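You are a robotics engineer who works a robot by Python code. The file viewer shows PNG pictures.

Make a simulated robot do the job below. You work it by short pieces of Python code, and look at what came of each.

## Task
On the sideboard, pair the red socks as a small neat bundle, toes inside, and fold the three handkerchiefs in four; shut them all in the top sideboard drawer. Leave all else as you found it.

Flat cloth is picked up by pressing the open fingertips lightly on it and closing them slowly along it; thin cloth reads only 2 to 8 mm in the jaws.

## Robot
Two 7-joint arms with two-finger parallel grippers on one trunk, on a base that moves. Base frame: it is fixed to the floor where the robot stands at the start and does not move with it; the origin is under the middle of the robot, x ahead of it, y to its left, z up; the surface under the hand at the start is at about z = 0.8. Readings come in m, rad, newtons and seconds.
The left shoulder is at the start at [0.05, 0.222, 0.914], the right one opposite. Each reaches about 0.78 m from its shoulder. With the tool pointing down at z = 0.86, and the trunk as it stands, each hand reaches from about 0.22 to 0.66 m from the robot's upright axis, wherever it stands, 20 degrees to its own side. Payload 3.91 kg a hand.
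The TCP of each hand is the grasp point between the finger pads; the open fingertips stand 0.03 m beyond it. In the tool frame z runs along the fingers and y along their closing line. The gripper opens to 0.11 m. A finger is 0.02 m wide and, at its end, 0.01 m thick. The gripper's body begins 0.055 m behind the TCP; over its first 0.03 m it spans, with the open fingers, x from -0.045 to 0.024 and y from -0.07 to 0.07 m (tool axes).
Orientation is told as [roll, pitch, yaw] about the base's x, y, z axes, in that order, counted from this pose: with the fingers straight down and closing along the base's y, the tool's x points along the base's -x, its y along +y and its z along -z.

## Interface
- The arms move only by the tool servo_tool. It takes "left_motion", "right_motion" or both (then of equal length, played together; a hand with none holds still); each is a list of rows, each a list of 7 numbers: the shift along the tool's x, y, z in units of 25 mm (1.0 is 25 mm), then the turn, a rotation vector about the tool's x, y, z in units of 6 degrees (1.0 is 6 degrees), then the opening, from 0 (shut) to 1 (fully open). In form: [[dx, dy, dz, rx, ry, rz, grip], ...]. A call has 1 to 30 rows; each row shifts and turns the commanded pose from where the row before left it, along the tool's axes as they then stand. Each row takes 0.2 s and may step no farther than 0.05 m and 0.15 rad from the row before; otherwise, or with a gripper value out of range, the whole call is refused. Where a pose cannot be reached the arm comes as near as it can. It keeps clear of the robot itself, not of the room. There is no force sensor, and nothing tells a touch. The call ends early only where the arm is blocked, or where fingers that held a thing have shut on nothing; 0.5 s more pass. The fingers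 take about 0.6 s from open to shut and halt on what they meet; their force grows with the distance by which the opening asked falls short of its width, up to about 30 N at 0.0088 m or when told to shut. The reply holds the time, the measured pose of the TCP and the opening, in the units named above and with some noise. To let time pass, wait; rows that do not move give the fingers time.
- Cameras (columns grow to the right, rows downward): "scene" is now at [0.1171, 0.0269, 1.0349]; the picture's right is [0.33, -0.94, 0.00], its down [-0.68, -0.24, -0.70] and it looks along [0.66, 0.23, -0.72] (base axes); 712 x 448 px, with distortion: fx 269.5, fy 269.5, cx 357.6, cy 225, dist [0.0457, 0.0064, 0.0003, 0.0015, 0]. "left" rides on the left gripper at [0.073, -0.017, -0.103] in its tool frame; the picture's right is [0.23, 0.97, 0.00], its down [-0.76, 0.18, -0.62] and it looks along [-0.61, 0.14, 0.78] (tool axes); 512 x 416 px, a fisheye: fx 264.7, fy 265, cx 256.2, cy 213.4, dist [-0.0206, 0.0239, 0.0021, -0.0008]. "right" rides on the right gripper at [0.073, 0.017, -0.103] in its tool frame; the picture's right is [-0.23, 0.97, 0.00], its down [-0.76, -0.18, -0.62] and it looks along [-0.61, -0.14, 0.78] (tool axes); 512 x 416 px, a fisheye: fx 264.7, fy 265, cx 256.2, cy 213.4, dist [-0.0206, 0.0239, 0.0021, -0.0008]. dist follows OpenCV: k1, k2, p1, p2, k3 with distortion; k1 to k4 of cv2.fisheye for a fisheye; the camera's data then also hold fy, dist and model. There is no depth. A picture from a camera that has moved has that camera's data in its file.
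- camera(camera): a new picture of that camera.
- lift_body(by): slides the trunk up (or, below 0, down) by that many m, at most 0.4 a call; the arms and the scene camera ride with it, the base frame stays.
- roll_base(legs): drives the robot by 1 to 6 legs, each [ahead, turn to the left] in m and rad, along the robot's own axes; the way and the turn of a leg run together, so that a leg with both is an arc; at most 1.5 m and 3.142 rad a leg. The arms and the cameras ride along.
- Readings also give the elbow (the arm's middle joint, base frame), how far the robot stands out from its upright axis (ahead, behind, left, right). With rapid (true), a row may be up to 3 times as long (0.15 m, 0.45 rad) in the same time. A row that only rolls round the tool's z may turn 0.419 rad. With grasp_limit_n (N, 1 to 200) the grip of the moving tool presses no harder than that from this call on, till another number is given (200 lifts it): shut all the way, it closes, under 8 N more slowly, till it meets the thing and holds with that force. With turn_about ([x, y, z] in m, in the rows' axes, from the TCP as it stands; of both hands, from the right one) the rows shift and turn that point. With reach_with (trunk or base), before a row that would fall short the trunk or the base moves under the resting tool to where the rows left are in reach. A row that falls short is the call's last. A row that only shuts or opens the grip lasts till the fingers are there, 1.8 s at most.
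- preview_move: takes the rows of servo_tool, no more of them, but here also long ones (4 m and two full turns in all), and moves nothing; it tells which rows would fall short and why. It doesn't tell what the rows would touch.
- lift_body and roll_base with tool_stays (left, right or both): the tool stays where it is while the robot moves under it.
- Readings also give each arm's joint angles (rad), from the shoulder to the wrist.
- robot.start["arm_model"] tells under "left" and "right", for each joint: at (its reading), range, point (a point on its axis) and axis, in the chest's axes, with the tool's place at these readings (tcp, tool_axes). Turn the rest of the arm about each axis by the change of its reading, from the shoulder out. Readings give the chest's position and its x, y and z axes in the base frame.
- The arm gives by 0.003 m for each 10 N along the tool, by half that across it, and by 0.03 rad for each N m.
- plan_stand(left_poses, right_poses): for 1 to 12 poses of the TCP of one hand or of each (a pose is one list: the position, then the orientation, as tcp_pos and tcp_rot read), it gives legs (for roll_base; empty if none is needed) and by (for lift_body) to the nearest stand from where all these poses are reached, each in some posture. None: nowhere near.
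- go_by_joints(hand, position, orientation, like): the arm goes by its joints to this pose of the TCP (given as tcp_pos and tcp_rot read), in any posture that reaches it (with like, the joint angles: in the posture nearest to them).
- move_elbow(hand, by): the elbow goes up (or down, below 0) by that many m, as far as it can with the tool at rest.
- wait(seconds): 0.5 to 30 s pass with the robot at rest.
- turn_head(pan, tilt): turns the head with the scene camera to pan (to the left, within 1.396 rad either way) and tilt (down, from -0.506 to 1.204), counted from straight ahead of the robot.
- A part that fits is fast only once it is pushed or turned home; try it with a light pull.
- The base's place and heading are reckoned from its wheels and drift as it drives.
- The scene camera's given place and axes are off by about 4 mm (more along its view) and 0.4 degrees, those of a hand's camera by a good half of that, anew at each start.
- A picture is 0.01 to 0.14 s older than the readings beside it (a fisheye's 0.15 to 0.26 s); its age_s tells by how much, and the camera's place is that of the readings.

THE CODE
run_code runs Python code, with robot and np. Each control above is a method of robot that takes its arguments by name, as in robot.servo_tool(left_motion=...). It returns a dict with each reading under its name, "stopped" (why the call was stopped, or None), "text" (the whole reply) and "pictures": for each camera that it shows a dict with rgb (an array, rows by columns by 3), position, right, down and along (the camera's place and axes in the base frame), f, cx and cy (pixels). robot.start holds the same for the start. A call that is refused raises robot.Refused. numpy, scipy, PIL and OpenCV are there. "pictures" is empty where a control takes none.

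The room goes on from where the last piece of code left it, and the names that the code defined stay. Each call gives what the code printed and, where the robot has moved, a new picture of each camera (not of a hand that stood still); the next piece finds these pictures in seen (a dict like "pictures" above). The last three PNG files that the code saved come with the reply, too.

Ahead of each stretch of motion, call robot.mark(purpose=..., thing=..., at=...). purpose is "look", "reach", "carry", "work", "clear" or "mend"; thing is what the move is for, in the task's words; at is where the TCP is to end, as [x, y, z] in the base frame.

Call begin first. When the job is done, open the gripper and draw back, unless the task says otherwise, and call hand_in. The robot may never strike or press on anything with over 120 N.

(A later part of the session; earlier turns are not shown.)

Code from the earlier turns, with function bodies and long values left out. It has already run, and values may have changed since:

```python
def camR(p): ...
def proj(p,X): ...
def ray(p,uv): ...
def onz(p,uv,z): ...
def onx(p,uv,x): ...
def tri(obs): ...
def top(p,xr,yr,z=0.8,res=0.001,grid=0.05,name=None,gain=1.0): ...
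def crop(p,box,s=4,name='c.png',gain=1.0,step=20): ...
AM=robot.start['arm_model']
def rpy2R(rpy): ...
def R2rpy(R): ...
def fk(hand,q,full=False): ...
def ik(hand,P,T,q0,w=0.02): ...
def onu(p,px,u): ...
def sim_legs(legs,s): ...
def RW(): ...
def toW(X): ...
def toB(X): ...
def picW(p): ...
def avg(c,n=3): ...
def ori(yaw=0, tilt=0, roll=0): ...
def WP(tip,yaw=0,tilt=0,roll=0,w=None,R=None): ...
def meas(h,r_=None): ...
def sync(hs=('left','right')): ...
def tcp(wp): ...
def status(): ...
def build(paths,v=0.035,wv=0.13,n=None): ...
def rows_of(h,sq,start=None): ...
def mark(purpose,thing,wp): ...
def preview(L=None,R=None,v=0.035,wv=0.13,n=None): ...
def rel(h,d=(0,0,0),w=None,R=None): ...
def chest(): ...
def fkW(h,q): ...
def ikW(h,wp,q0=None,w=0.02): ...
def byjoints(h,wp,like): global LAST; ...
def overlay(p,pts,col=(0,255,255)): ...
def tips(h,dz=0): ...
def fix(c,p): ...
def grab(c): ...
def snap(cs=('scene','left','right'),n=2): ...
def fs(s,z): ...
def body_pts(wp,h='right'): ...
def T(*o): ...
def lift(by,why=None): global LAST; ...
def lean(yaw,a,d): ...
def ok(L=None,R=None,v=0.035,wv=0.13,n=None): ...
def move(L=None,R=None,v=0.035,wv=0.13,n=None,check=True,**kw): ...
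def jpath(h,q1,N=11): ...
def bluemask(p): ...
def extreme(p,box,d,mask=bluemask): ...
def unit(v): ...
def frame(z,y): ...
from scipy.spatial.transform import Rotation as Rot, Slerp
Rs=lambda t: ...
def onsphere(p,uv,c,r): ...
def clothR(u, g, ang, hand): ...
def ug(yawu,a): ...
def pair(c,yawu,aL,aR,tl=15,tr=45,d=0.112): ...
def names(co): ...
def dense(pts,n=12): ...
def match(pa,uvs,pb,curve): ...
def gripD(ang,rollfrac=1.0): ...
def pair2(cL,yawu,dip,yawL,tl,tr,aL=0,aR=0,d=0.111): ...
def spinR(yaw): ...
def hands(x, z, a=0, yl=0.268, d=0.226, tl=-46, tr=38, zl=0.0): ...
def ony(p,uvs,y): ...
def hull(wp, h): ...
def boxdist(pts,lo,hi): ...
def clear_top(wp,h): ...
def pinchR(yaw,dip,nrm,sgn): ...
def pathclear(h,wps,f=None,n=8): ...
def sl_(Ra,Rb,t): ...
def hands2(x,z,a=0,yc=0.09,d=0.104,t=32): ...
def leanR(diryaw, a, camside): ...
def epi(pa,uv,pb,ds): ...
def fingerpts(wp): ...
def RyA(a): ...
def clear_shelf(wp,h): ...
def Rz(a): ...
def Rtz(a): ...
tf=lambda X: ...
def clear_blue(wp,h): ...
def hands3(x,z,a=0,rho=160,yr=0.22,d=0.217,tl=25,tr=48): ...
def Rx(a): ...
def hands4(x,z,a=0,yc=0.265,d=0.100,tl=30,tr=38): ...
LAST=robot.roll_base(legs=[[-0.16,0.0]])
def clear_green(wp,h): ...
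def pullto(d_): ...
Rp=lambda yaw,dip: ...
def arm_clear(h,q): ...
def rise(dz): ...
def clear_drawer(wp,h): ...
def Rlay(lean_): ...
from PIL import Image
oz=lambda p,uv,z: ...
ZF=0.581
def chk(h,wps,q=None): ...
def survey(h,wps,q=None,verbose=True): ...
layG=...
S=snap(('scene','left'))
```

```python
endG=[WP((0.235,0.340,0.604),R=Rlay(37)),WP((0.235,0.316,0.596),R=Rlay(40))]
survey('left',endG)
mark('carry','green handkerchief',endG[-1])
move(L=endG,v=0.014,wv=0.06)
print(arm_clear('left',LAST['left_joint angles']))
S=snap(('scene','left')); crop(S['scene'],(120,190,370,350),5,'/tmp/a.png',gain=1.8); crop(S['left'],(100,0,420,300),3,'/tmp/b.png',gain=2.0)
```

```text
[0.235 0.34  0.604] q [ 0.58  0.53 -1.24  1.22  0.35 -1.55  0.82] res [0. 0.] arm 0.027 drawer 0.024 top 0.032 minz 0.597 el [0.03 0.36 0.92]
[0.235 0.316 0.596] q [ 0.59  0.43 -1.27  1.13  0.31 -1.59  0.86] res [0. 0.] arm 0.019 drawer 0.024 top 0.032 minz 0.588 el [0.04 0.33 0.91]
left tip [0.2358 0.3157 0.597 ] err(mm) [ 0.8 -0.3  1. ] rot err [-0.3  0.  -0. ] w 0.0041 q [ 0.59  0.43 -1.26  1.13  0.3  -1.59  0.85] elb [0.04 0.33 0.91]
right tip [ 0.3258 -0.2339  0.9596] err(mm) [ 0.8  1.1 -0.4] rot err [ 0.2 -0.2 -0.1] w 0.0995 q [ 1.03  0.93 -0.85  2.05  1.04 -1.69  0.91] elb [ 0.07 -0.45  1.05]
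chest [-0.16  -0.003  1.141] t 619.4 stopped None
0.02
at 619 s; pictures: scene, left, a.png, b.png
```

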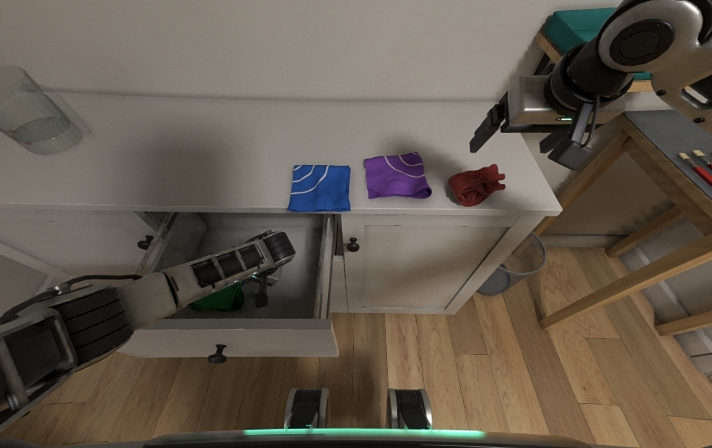

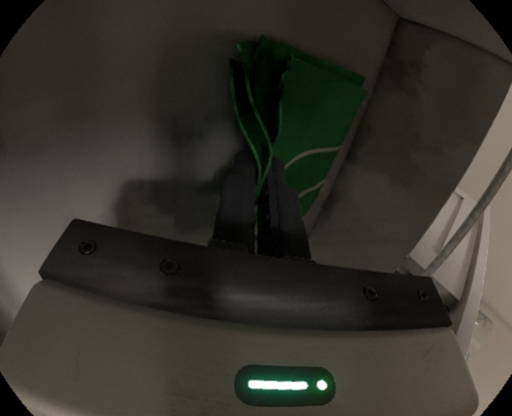

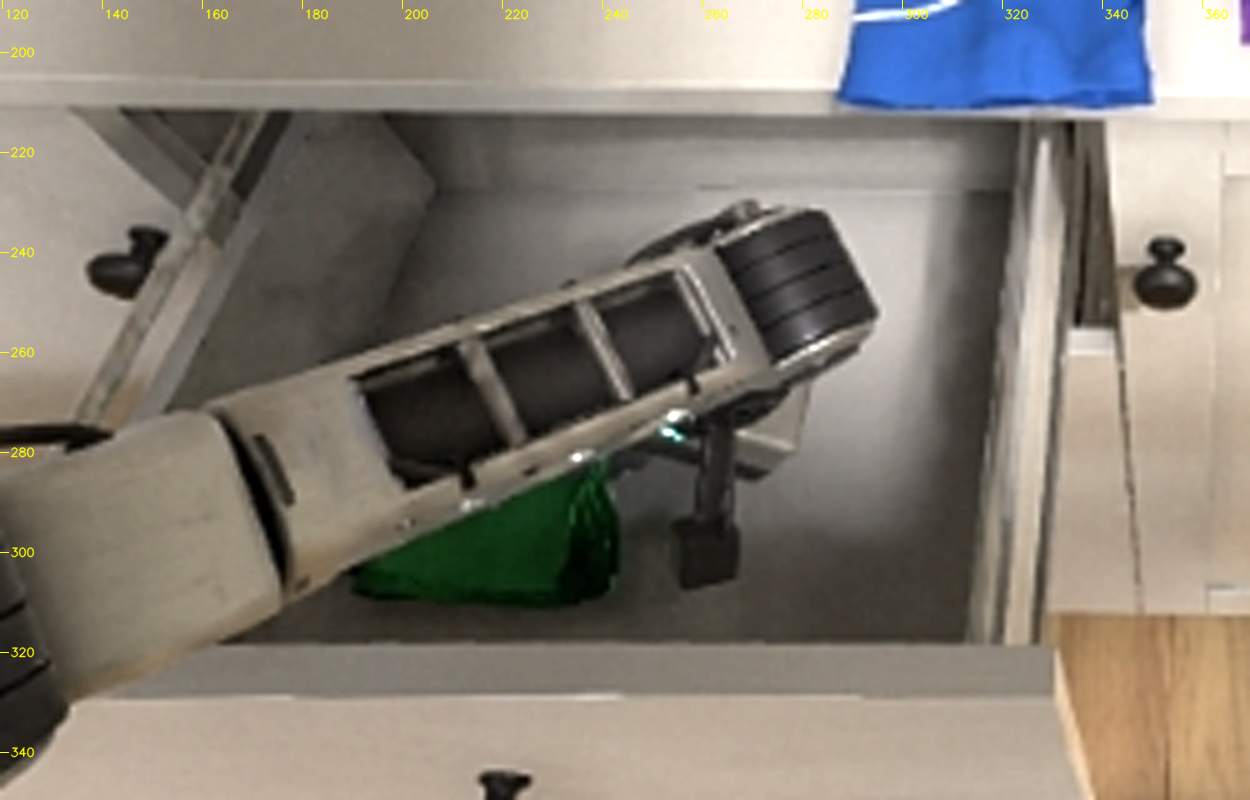

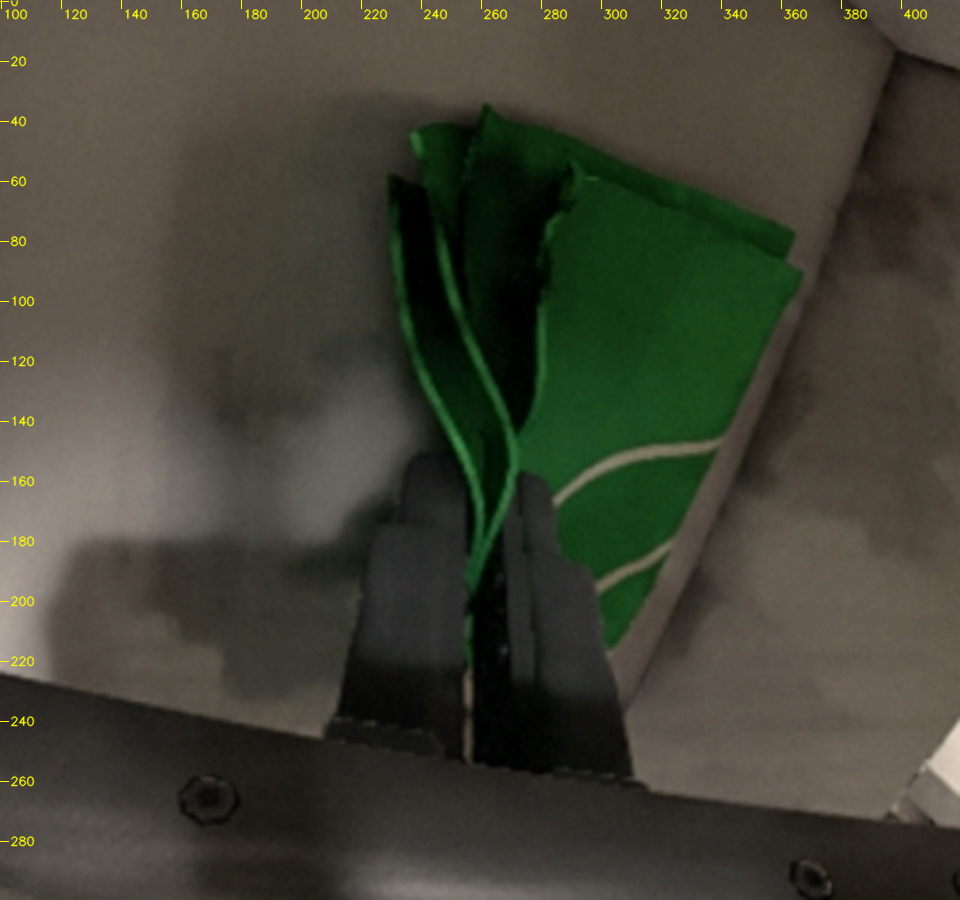

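```python
def UP(p,yaw,dip,w):
    # pose whose upper finger's inner tip edge is at p
    R_=Rp(yaw,dip); n_=R_[:,1]*np.sign(R_[2,1])
    return WP(np.array(p)-n_*w/2,R=R_,w=w)
relG=[WP((0.235,0.312,0.599),R=Rlay(40),w=0.016),WP((0.235,0.290,0.612),R=Rlay(40),w=0.018),WP((0.235,0.265,0.645),R=Rlay(36),w=0.02),WP((0.232,0.25,0.76),R=Rlay(18),w=0.035)]
q=survey('left',relG)
preB=UP((0.300,0.10,0.835),0,32,0.05)
midB=WP((0.255,0.18,0.83),R=Slerp([0,1],Rot.from_matrix([Rlay(18),preB['R']]))([0.45]).as_matrix()[0],w=0.05)
q=survey('left',[midB,preB,UP((0.343,0.10,0.81),0,30,0.05),UP((0.343,0.10,0.803),0,30,0.05),UP((0.324,0.10,0.803),0,30,0.05),UP((0.319,0.10,0.805),0,20,0.02),WP((0.3165,0.10,0.804),R=Rp(0,18),w=0.004)],q)
print(pathclear('left',relG+[midB,preB],clear_drawer),pathclear('left',relG+[midB,preB],clear_top))
print(ok(L=relG+[midB,preB]))
```

```text
[0.235 0.312 0.599] q [ 0.59  0.43 -1.26  1.14  0.3  -1.61  0.86] res [0. 0.] arm 0.02 drawer 0.024 top 0.032 minz 0.587 el [0.04 0.33 0.91]
[0.235 0.29  0.612] q [ 0.6   0.4  -1.26  1.19  0.3  -1.68  0.88] res [0. 0.] arm 0.007 drawer 0.016 top 0.032 minz 0.6 el [0.05 0.32 0.91]
[0.235 0.265 0.645] q [ 0.61  0.44 -1.22  1.36  0.36 -1.77  0.88] res [0. 0.] arm 0.032 drawer 0.024 top 0.032 minz 0.633 el [0.05 0.33 0.92]
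[0.232 0.25  0.76 ] q [ 0.64  0.66 -0.96  1.83  0.68 -1.91  0.83] res [0. 0.] arm 0.128 drawer 0.096 top 0.046 minz 0.752 el [0.04 0.39 0.95]
[0.255 0.18  0.83 ] q [ 0.4   0.61 -0.6   2.17  0.54 -1.75  1.46] res [0.     0.0001] arm 0.113 drawer 0.108 top 0.056 minz 0.818 el [-0.01  0.38  0.92]
[0.287 0.1   0.814] q [-0.01  0.27 -0.69  2.11 -0.47 -1.16  2.35] res [0.     0.0003] arm 0.085 drawer 0.042 top 0.04 minz 0.784 el [-0.1   0.29  0.85]
[0.33  0.1   0.788] q [ 0.07  0.24 -0.67  1.91 -0.48 -1.02  2.41] res [0. 0.] arm 0.056 drawer 0.016 top 0.005 minz 0.758 el [-0.08  0.28  0.85]
[0.33  0.1   0.781] q [ 0.07  0.24 -0.67  1.89 -0.49 -1.    2.42] res [0. 0.] arm 0.052 drawer 0.009 top 0.003 minz 0.751 el [-0.08  0.28  0.85]
[0.312 0.1   0.781] q [ 0.01  0.26 -0.68  1.94 -0.52 -1.01  2.43] res [0. 0.] arm 0.055 drawer 0.009 top 0.003 minz 0.751 el [-0.1   0.28  0.85]
[0.316 0.1   0.796] q [-0.04  0.26 -0.68  1.91 -0.77 -0.85  2.59] res [0.     0.0001] arm 0.041 drawer 0.017 top 0.005 minz 0.759 el [-0.11  0.28  0.85]
[0.316 0.1   0.804] q [-0.05  0.26 -0.68  1.92 -0.81 -0.83  2.61] res [0. 0.] arm 0.042 drawer 0.022 top 0.004 minz 0.764 el [-0.11  0.28  0.85]
[0.024, 0.0156, 0.0168, 0.0315, 0.0973, 0.0421] [0.032, 0.032, 0.032, 0.0324, 0.0489, 0.0398]
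True
at 619 s; pictures: scene
```

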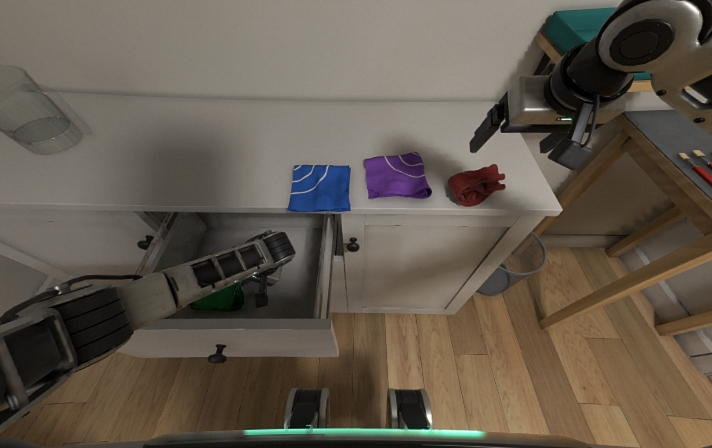

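```python
relG=[WP((0.235,0.313,0.599),R=Rlay(40),w=0.016),WP((0.235,0.294,0.613),R=Rlay(38),w=0.018),WP((0.235,0.268,0.648),R=Rlay(33),w=0.02),WP((0.232,0.25,0.76),R=Rlay(18),w=0.035)]
survey('left',relG)
mark('clear','green handkerchief',relG[-1])
move(L=relG[:1],n=3,quiet=True)
move(L=relG[1:3],v=0.014,quiet=True)
move(L=relG[3:],v=0.035)
S=snap(('scene','left')); crop(S['scene'],(120,190,370,350),5,'/tmp/a.png',gain=1.8); crop(S['left'],(180,0,500,300),3,'/tmp/b.png',gain=2.0)
```

```text
[0.235 0.313 0.599] q [ 0.59  0.43 -1.26  1.14  0.3  -1.61  0.86] res [0. 0.] arm 0.02 drawer 0.024 top 0.032 minz 0.587 el [0.04 0.33 0.91]
[0.235 0.294 0.613] q [ 0.59  0.44 -1.24  1.23  0.32 -1.66  0.86] res [0. 0.] arm 0.018 drawer 0.024 top 0.032 minz 0.601 el [0.04 0.33 0.91]
[0.235 0.268 0.648] q [ 0.61  0.48 -1.19  1.41  0.39 -1.75  0.86] res [0. 0.] arm 0.035 drawer 0.026 top 0.032 minz 0.637 el [0.04 0.34 0.92]
[0.232 0.25  0.76 ] q [ 0.65  0.67 -0.97  1.83  0.69 -1.91  0.84] res [0. 0.] arm 0.129 drawer 0.096 top 0.046 minz 0.752 el [0.04 0.39 0.95]
Traceback (most recent call last):
  File "code289", line 4, in <module>
    move(L=relG[:1],n=3,quiet=True)
    ~~~~^^^^^^^^^^^^^^^^^^^^^^^^^^^
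  File "code62", line 12, in move
    if check and not ok(L,R,v,wv,n): raise RuntimeError('not in reach')
                     ~~^^^^^^^^^^^^
  File "code62", line 4, in ok
    N=len(next(iter(build(paths,v,wv,n).values())))
                    ~~~~~^^^^^^^^^^^^^^
  File "code13", line 37, in build
    if n is not None and n[k]: N=max(N,n[k])
                         ~^^^
TypeError: 'int' object is not subscriptable
at 619 s; pictures: none, as the robot has not moved
```

```python
mark('clear','green handkerchief',relG[-1])
move(L=relG,n=[3,3,3,4],v=0.035)
S=snap(('scene','left')); crop(S['scene'],(120,190,370,350),5,'/tmp/a.png',gain=1.8); crop(S['left'],(180,0,500,300),3,'/tmp/b.png',gain=2.0)
```

```text
left tip [0.2323 0.25   0.761 ] err(mm) [ 0.3 -0.   1. ] rot err [ 0.2 -0.3 -0.2] w 0.0349 q [ 0.65  0.67 -0.97  1.83  0.68 -1.91  0.84] elb [0.04 0.4  0.95]
right tip [ 0.3258 -0.2341  0.9594] err(mm) [ 0.8  0.9 -0.6] rot err [ 0.2 -0.2 -0.1] w 0.0995 q [ 1.03  0.93 -0.85  2.05  1.04 -1.69  0.91] elb [ 0.07 -0.45  1.05]
chest [-0.16  -0.003  1.14 ] t 622.5 stopped None
at 622 s; pictures: scene, left, a.png, b.png
```

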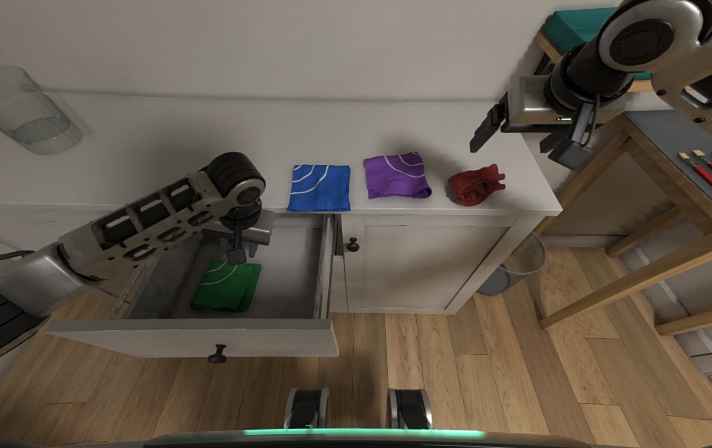

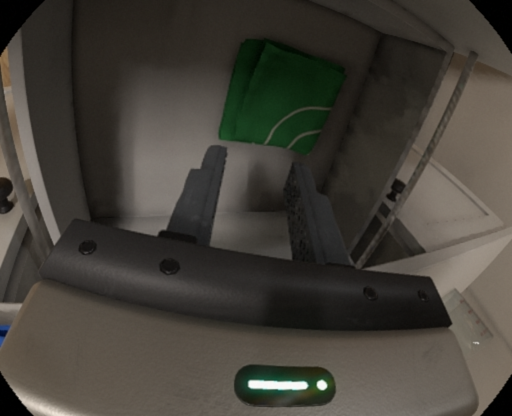

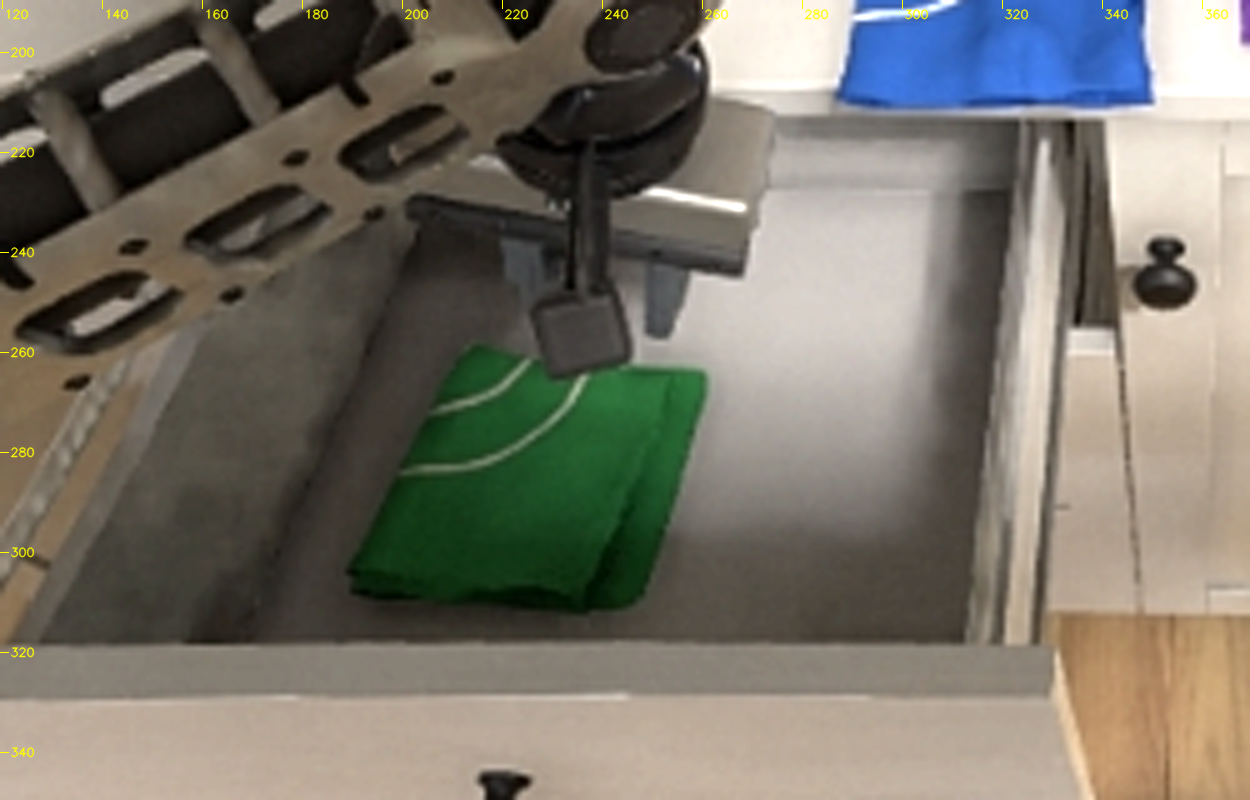

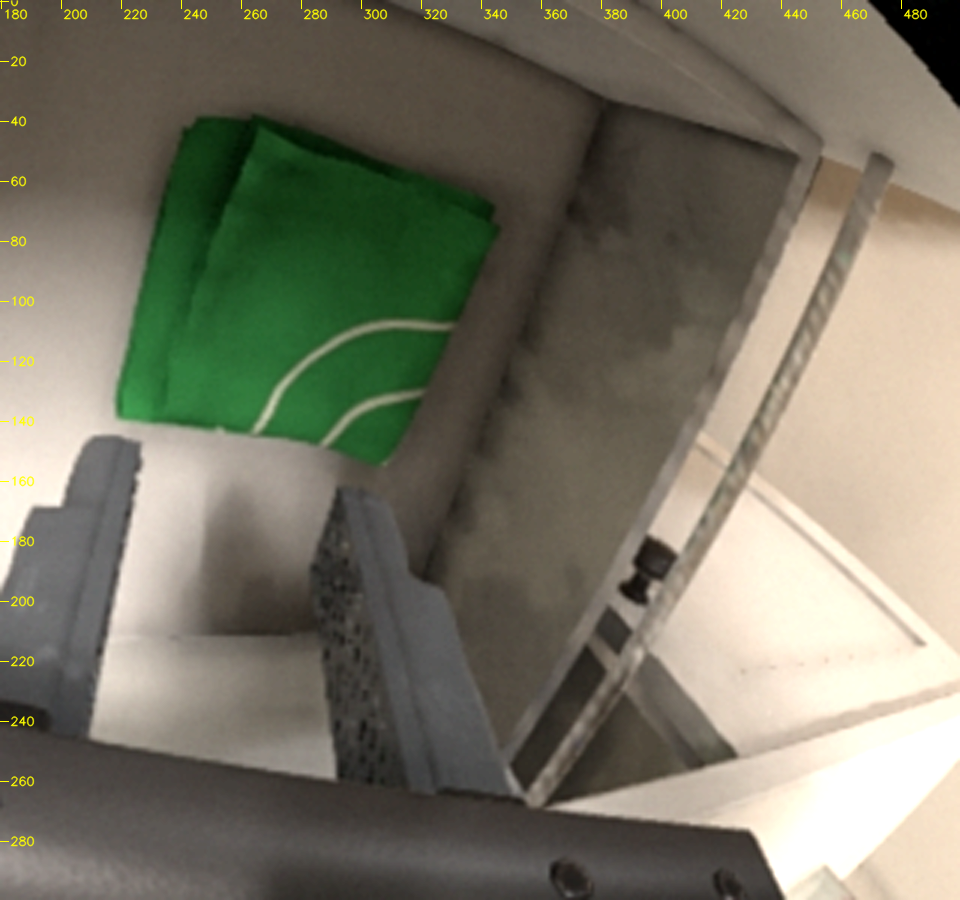

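```python
a=top(S['left'],(0.12,0.38),(0.22,0.48),z=ZF+0.004,res=0.0005,gain=2.0); b=top(S['scene'],(0.12,0.38),(0.22,0.48),z=ZF+0.004,res=0.0005,gain=2.0)
Image.fromarray(np.hstack([a,b])).save('/tmp/a.png')
top(S['scene'],(0.28,0.52),(-0.34,0.20),z=0.803,res=0.0004,gain=1.4,name='/tmp/b.png');
T((S['scene'],(260.5,264)),(S['left'],(219,138))); T((S['scene'],(214,258.5)),(S['left'],(308,154))); T((S['scene'],(189.5,304)),(S['left'],(345,76)))
```

```text
[0.2967 0.2754 0.5781] [0.0007 0.0007]
[0.2858 0.3783 0.6274] [0.0011 0.0011]
[0.1797 0.4178 0.5912] [0.0021 0.0021]
at 622 s; pictures: a.png, b.png
```

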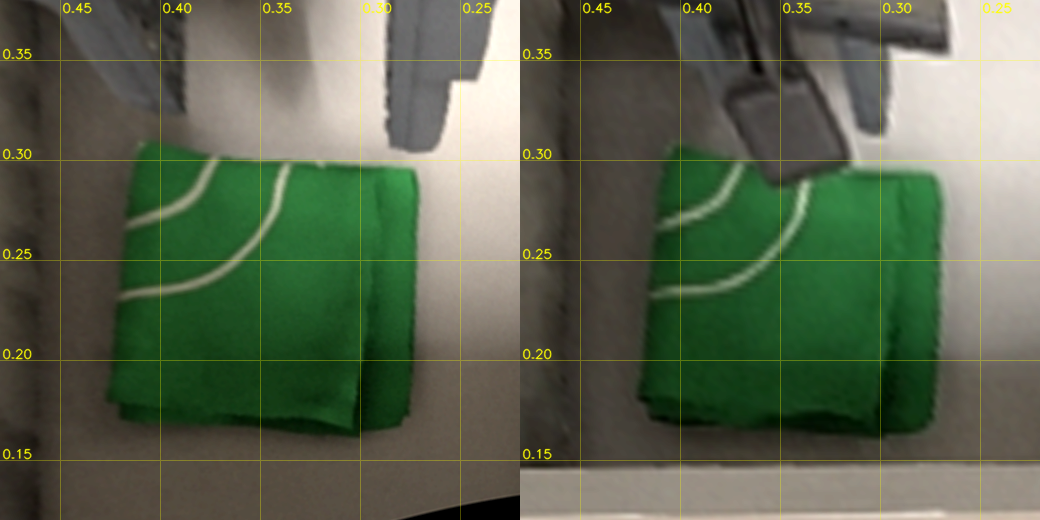

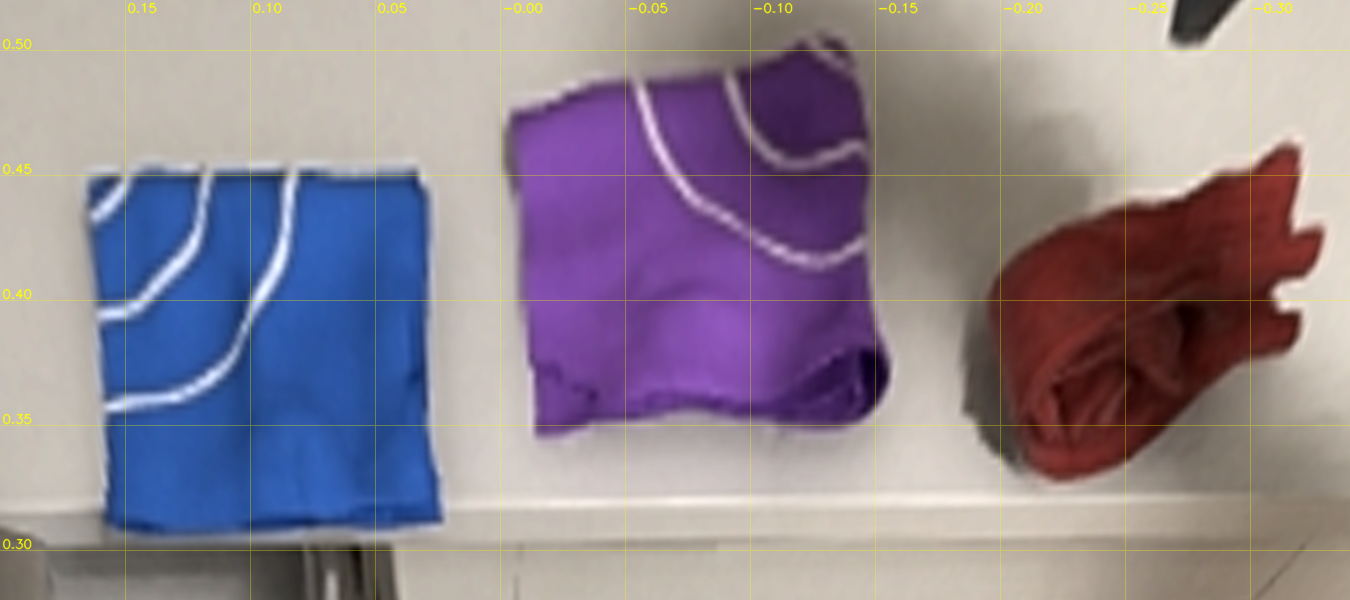

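```python
YB=0.098
preB=UP((0.305,YB,0.832),0,32,0.05)
hovB=UP((0.343,YB,0.815),0,31,0.05)
midB=WP((0.255,0.18,0.82),R=Slerp([0,1],Rot.from_matrix([Rlay(18),preB['R']]))([0.45]).as_matrix()[0],w=0.05)
print(pathclear('left',[midB,preB,hovB],clear_drawer),pathclear('left',[midB,preB,hovB],clear_top))
mark('reach','blue handkerchief',hovB)
move(L=[midB,preB,hovB],v=[0.04,0.035,0.015],wv=0.14)
print(arm_clear('left',LAST['left_joint angles']))
S=snap(('scene','left')); crop(S['scene'],(240,140,400,260),7,'/tmp/a.png',gain=1.5); crop(S['left'],(120,0,420,300),3,'/tmp/b.png',gain=1.6)
```

```text
[0.0934, 0.0391, 0.0216] [0.0462, 0.0349, 0.0018]
left tip [0.3313 0.0985 0.7943] err(mm) [1.2 0.5 0.7] rot err [0.1 0.2 0.3] w 0.0509 q [ 0.1   0.25 -0.69  1.92 -0.44 -1.07  2.4 ] elb [-0.07  0.28  0.85]
right tip [ 0.3258 -0.2341  0.9595] err(mm) [ 0.8  0.9 -0.5] rot err [ 0.2 -0.2 -0.1] w 0.0995 q [ 1.03  0.93 -0.85  2.05  1.04 -1.69  0.91] elb [ 0.07 -0.45  1.06]
chest [-0.16  -0.003  1.141] t 626.5 stopped None
0.061
at 627 s; pictures: scene, left, a.png, b.png
```

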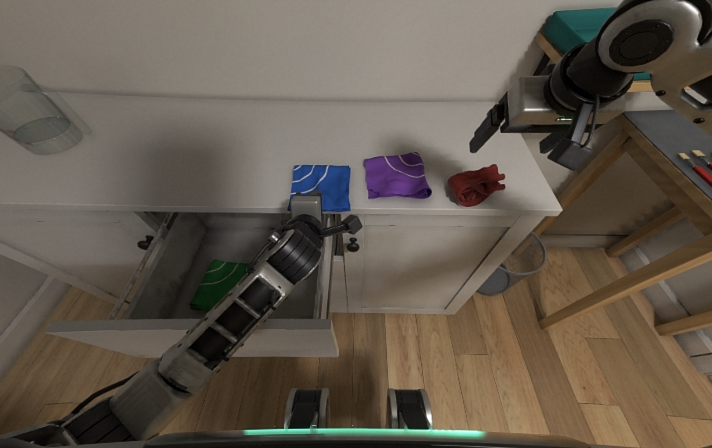

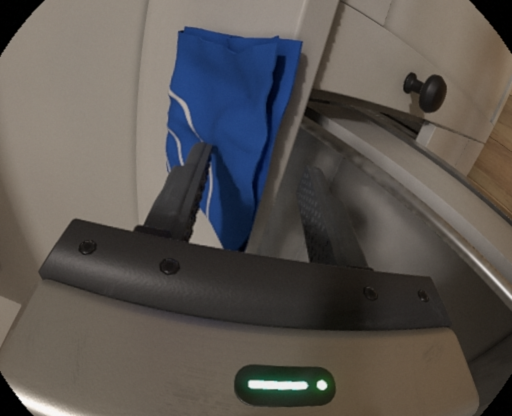

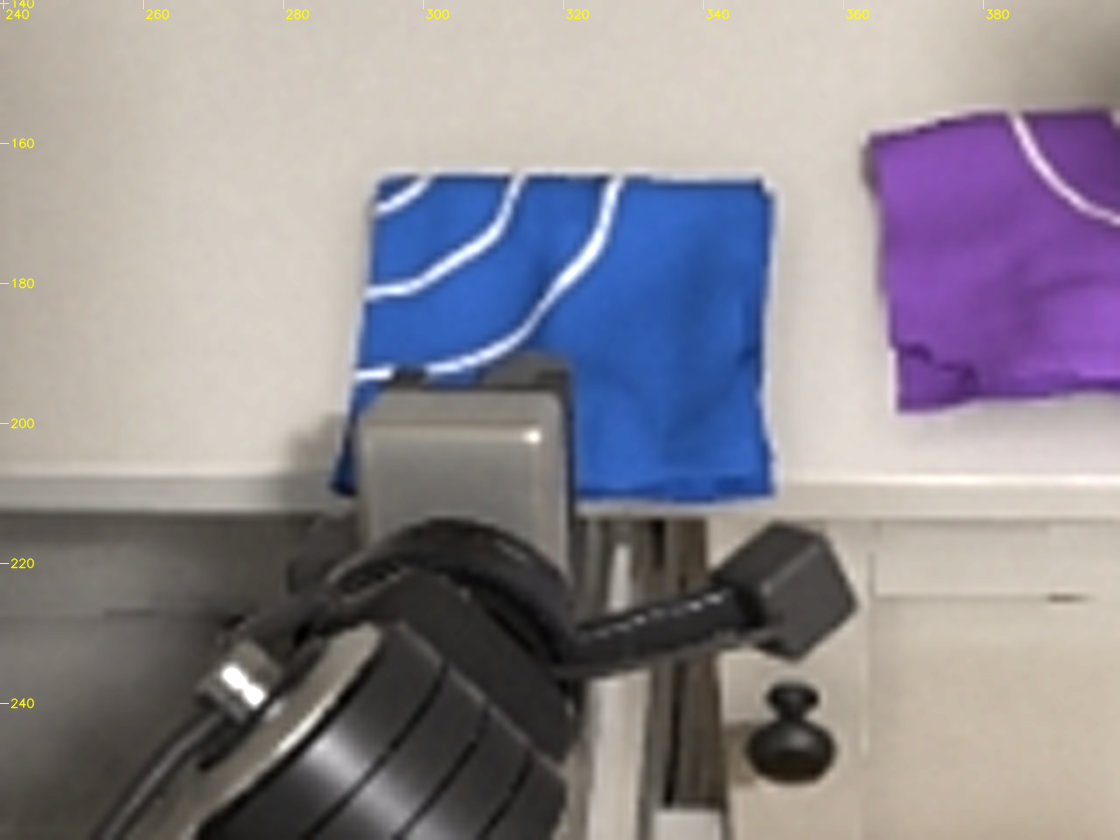

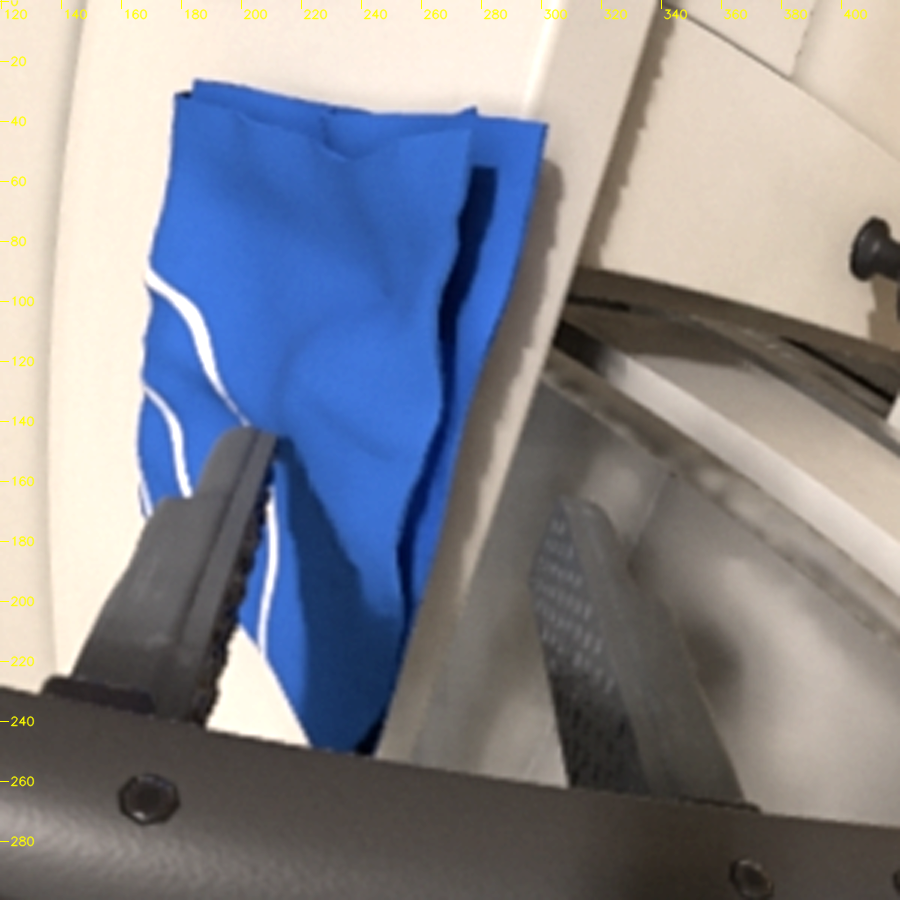

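```python
a=top(S['left'],(0.28,0.46),(0.0,0.18),z=0.802,res=0.0003,grid=0.02,gain=1.5); b=top(S['left'],(0.28,0.46),(0.0,0.18),z=0.811,res=0.0003,grid=0.02,gain=1.5)
Image.fromarray(np.hstack([a,b])).save('/tmp/a.png')
T((S['left'],(302,41)),(S['scene'],(350,210.2))); T((S['left'],(276,43)),(S['scene'],(349.3,207.5))); T((S['left'],(178,31)),(S['scene'],(349,165.5)))
print(S['left']['position'] if 'position' in S['left'] else S['left'].keys())
```

```text
[0.3068 0.024  0.8097] [0.0007 0.0007]
[0.3022 0.0261 0.8241] [0.0019 0.0019]
[0.4297 0.0319 0.8215] [0.0016 0.0016]
[0.22678297 0.02652859 0.87837824]
at 627 s; pictures: a.png
```

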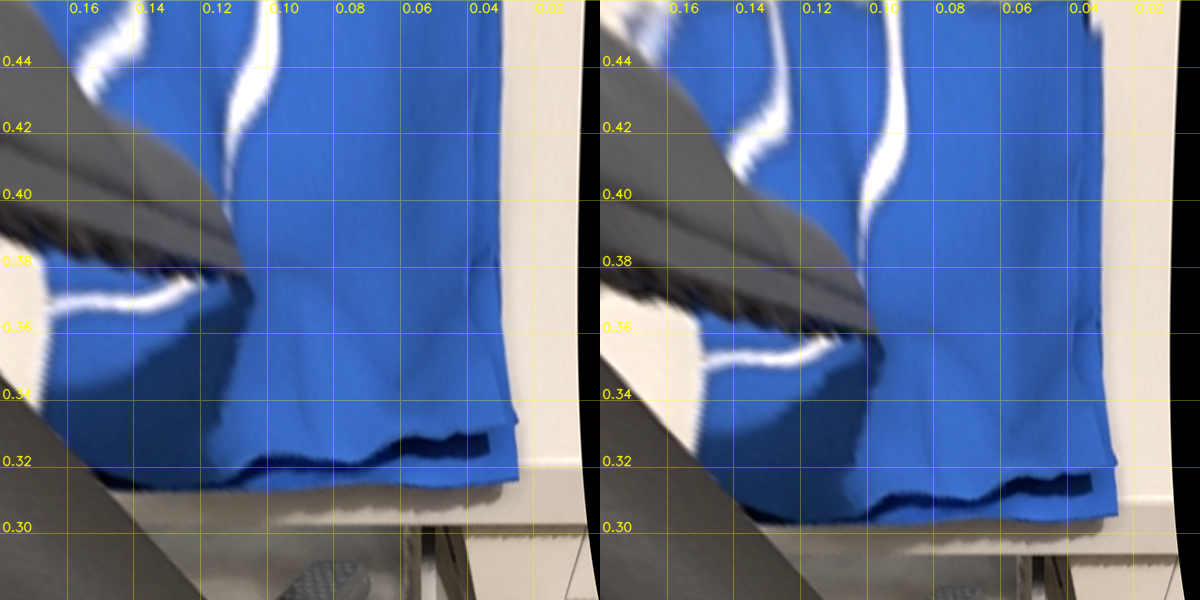

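```python
def upper(h='left'):
    m=meas(h); R_=m['R']; n_=R_[:,1]*np.sign(R_[2,1]); return m['tip']+n_*m['w']/2
print(upper())
pr=UP((0.342,YB,0.8018),0,30,0.05); dr=UP((0.3235,YB,0.8018),0,30,0.05)
mark('work','blue handkerchief',dr)
move(L=[pr],v=0.005); print(upper())
Sa=snap(('scene','left')); crop(Sa['left'],(120,0,420,300),3,'/tmp/b.png',gain=1.6)
```

```text
[0.34447845 0.09847858 0.81601835]
left tip [0.33   0.0982 0.7816] err(mm) [0.5 0.2 1.4] rot err [ 0.1 -0.2  0.3] w 0.0513 q [ 0.08  0.25 -0.69  1.88 -0.5  -1.    2.44] elb [-0.08  0.28  0.85]
right tip [ 0.3257 -0.234   0.9596] err(mm) [ 0.7  1.  -0.4] rot err [ 0.2 -0.2 -0.1] w 0.0995 q [ 1.03  0.93 -0.85  2.05  1.04 -1.69  0.91] elb [ 0.07 -0.45  1.06]
chest [-0.16  -0.003  1.141] t 628.0 stopped None
[0.34271669 0.09824804 0.80386104]
at 628 s; pictures: scene, left, b.png
```

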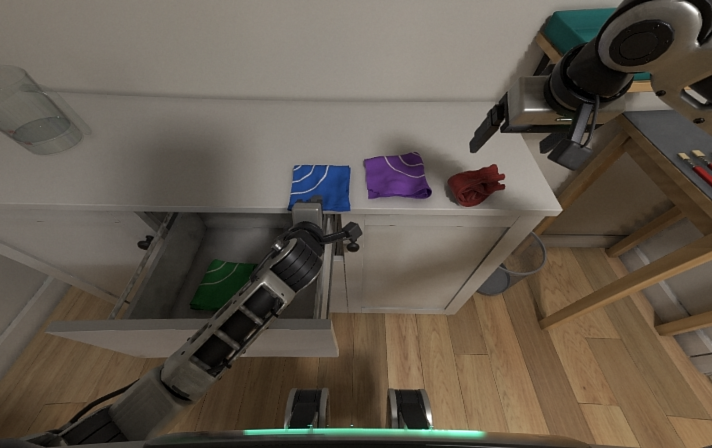

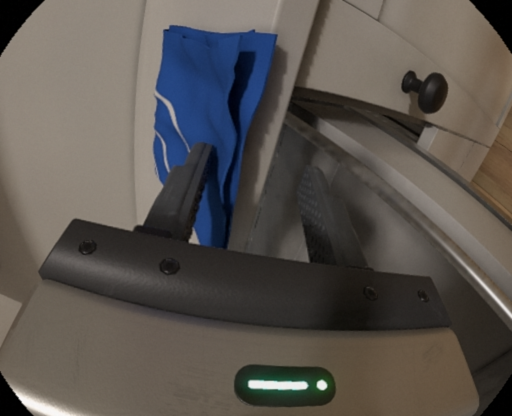

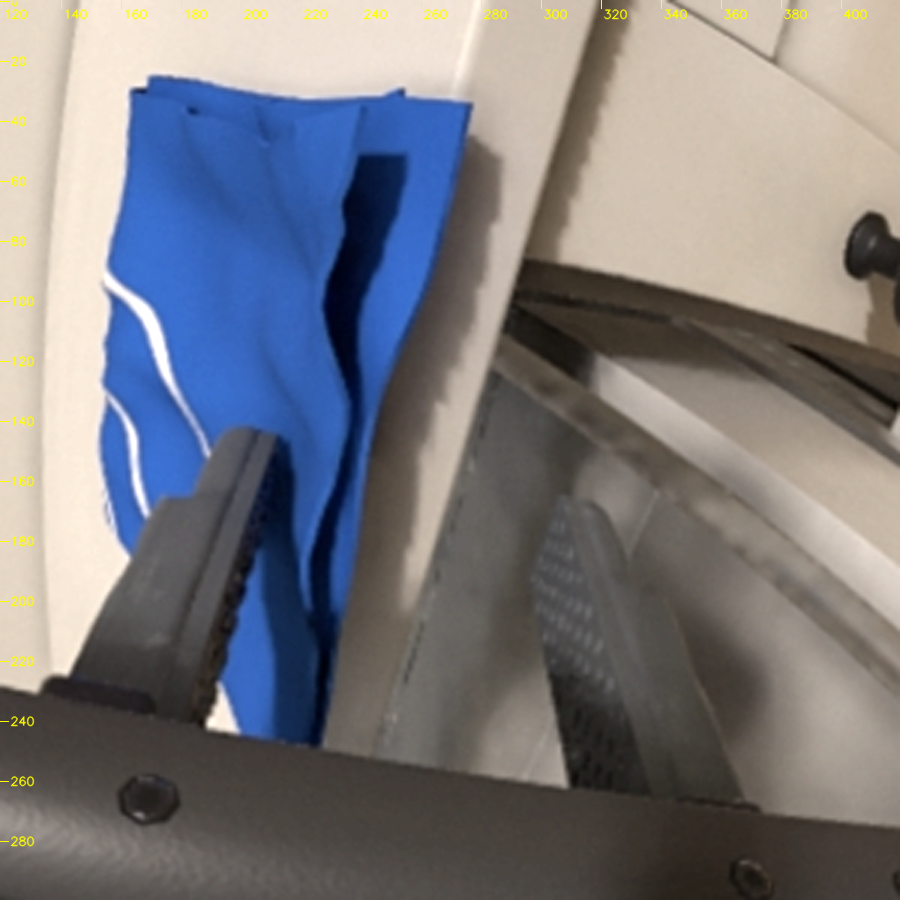

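```python
dr=UP((0.3235,YB,0.8014),0,30,0.05)
move(L=[dr],v=0.005); print(upper())
Sa=snap(('scene','left')); crop(Sa['left'],(120,0,420,300),3,'/tmp/b.png',gain=1.6); crop(Sa['scene'],(240,140,400,260),7,'/tmp/a.png',gain=1.5)
top(Sa['left'],(0.27,0.45),(0.0,0.18),z=0.802,res=0.0003,grid=0.02,gain=1.5,name='/tmp/c.png');
```

```text
left tip [0.3115 0.0983 0.781 ] err(mm) [0.5 0.3 1.3] rot err [ 0.  -0.3  0.3] w 0.0515 q [ 0.02  0.26 -0.69  1.93 -0.54 -1.01  2.45] elb [-0.1   0.28  0.85]
right tip [ 0.3256 -0.234   0.9596] err(mm) [ 0.6  1.  -0.4] rot err [ 0.2 -0.2 -0.1] w 0.0995 q [ 1.03  0.93 -0.85  2.05  1.04 -1.69  0.91] elb [ 0.07 -0.45  1.06]
chest [-0.161 -0.003  1.141] t 629.2 stopped None
[0.32422261 0.09840203 0.80338667]
at 629 s; pictures: scene, left, b.png, a.png, c.png
```

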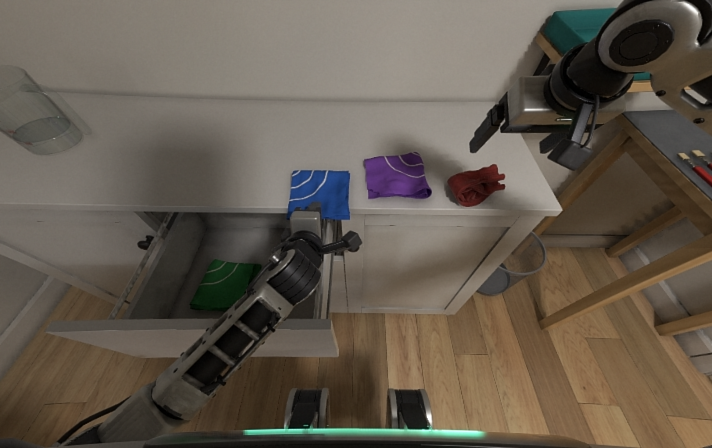

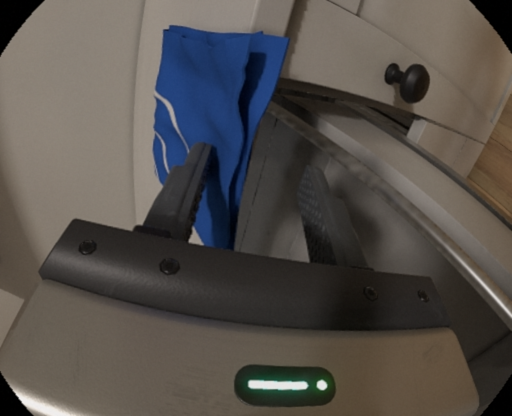

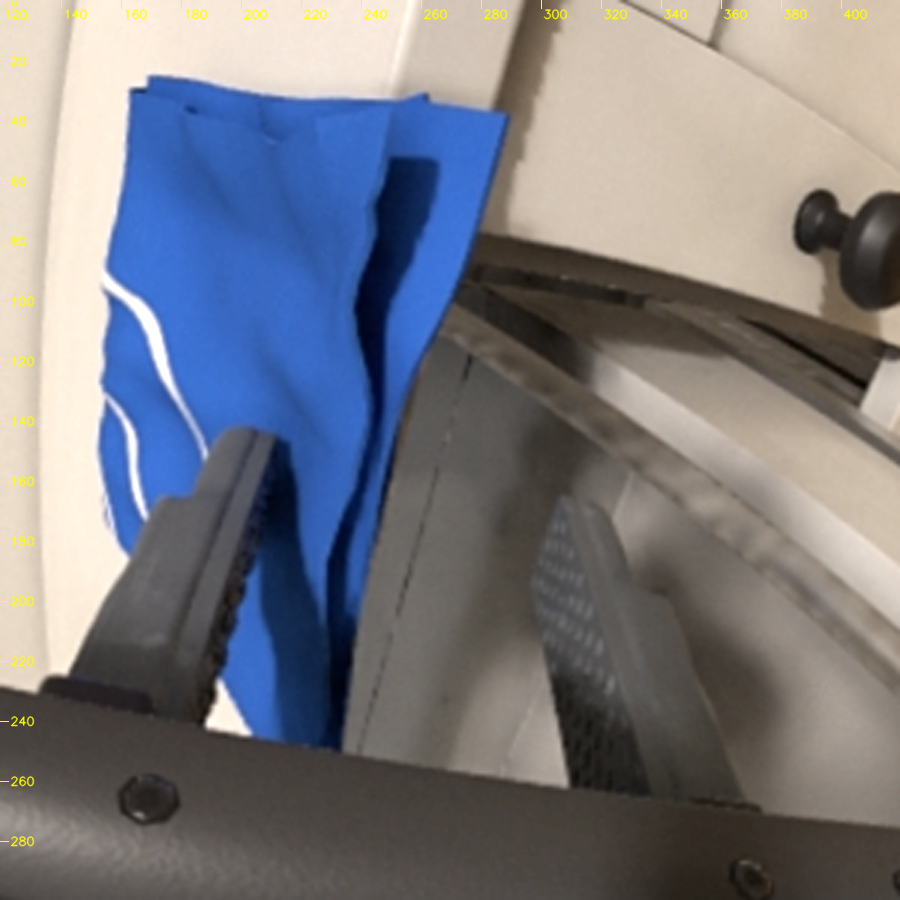

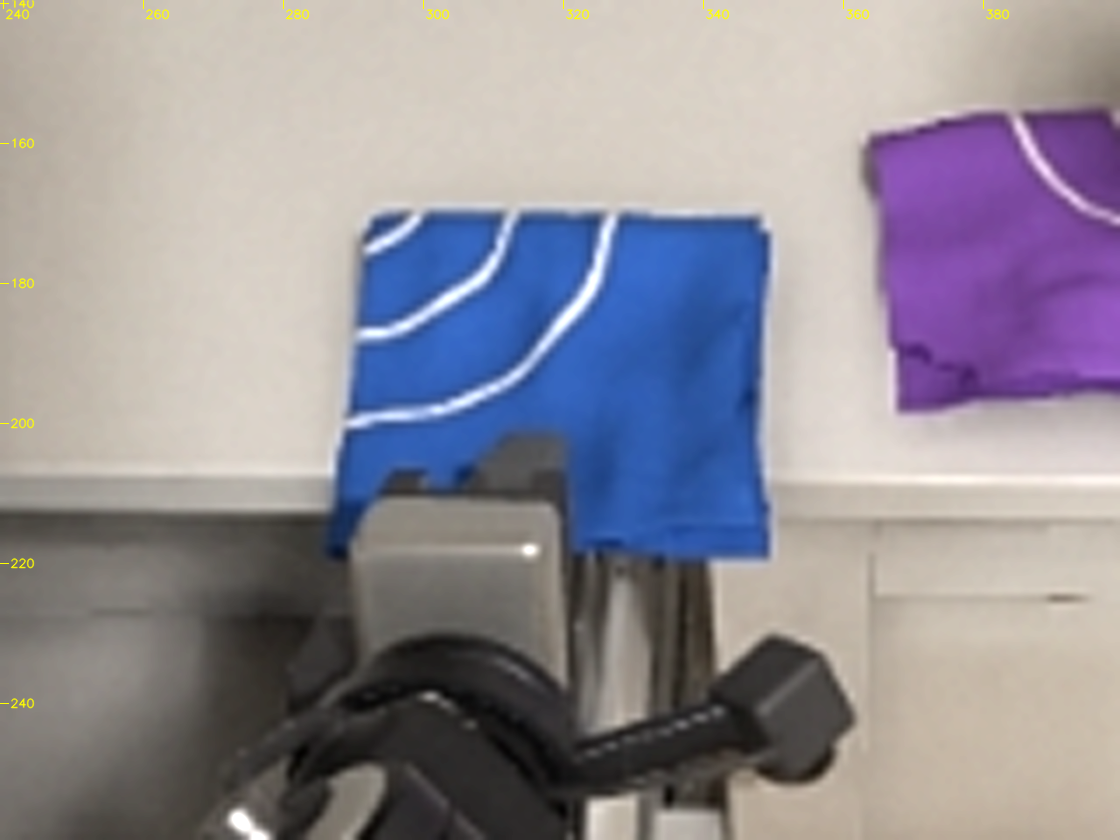

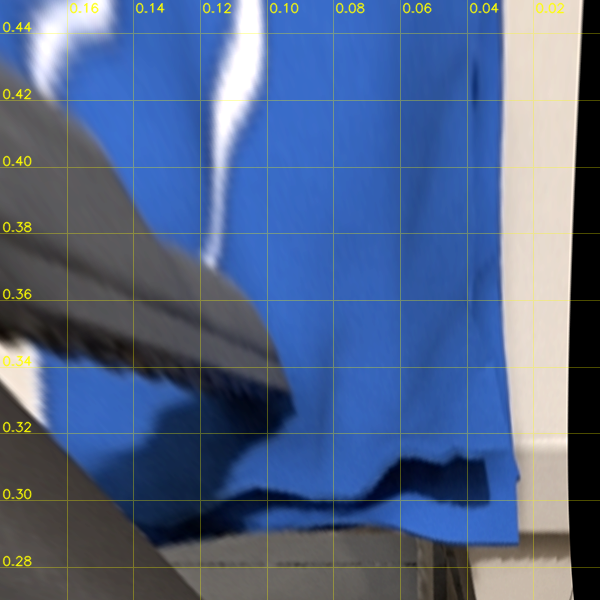

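```python
pinB=[UP((0.3205,YB,0.8045),0,25,0.03),UP((0.3185,YB,0.8055),0,21,0.012),WP((0.3165,YB,0.804),R=Rp(0,20),w=0.0)]
print(pathclear('left',pinB,clear_drawer),pathclear('left',pinB,clear_top))
mark('reach','blue handkerchief',pinB[-1])
move(L=pinB+[pinB[-1]],n=[3,3,2,2])
Sa=snap(('scene','left')); crop(Sa['left'],(120,0,420,300),3,'/tmp/b.png',gain=1.6); crop(Sa['scene'],(240,140,400,260),7,'/tmp/a.png',gain=1.5)
```

```text
[0.0086, 0.0216, 0.0233] [0.0029, 0.0057, 0.0046]
left tip [0.3165 0.0986 0.8042] err(mm) [0.  0.6 0.2] rot err [-0.   0.2  0.2] w 0.0025 q [-0.02  0.26 -0.7   1.93 -0.74 -0.89  2.58] elb [-0.11  0.29  0.85]
right tip [ 0.3257 -0.234   0.9596] err(mm) [ 0.7  1.  -0.4] rot err [ 0.2 -0.2 -0.1] w 0.0995 q [ 1.03  0.93 -0.85  2.05  1.04 -1.69  0.91] elb [ 0.07 -0.45  1.05]
chest [-0.16  -0.003  1.141] t 631.3 stopped None
at 631 s; pictures: scene, left, b.png, a.png
```

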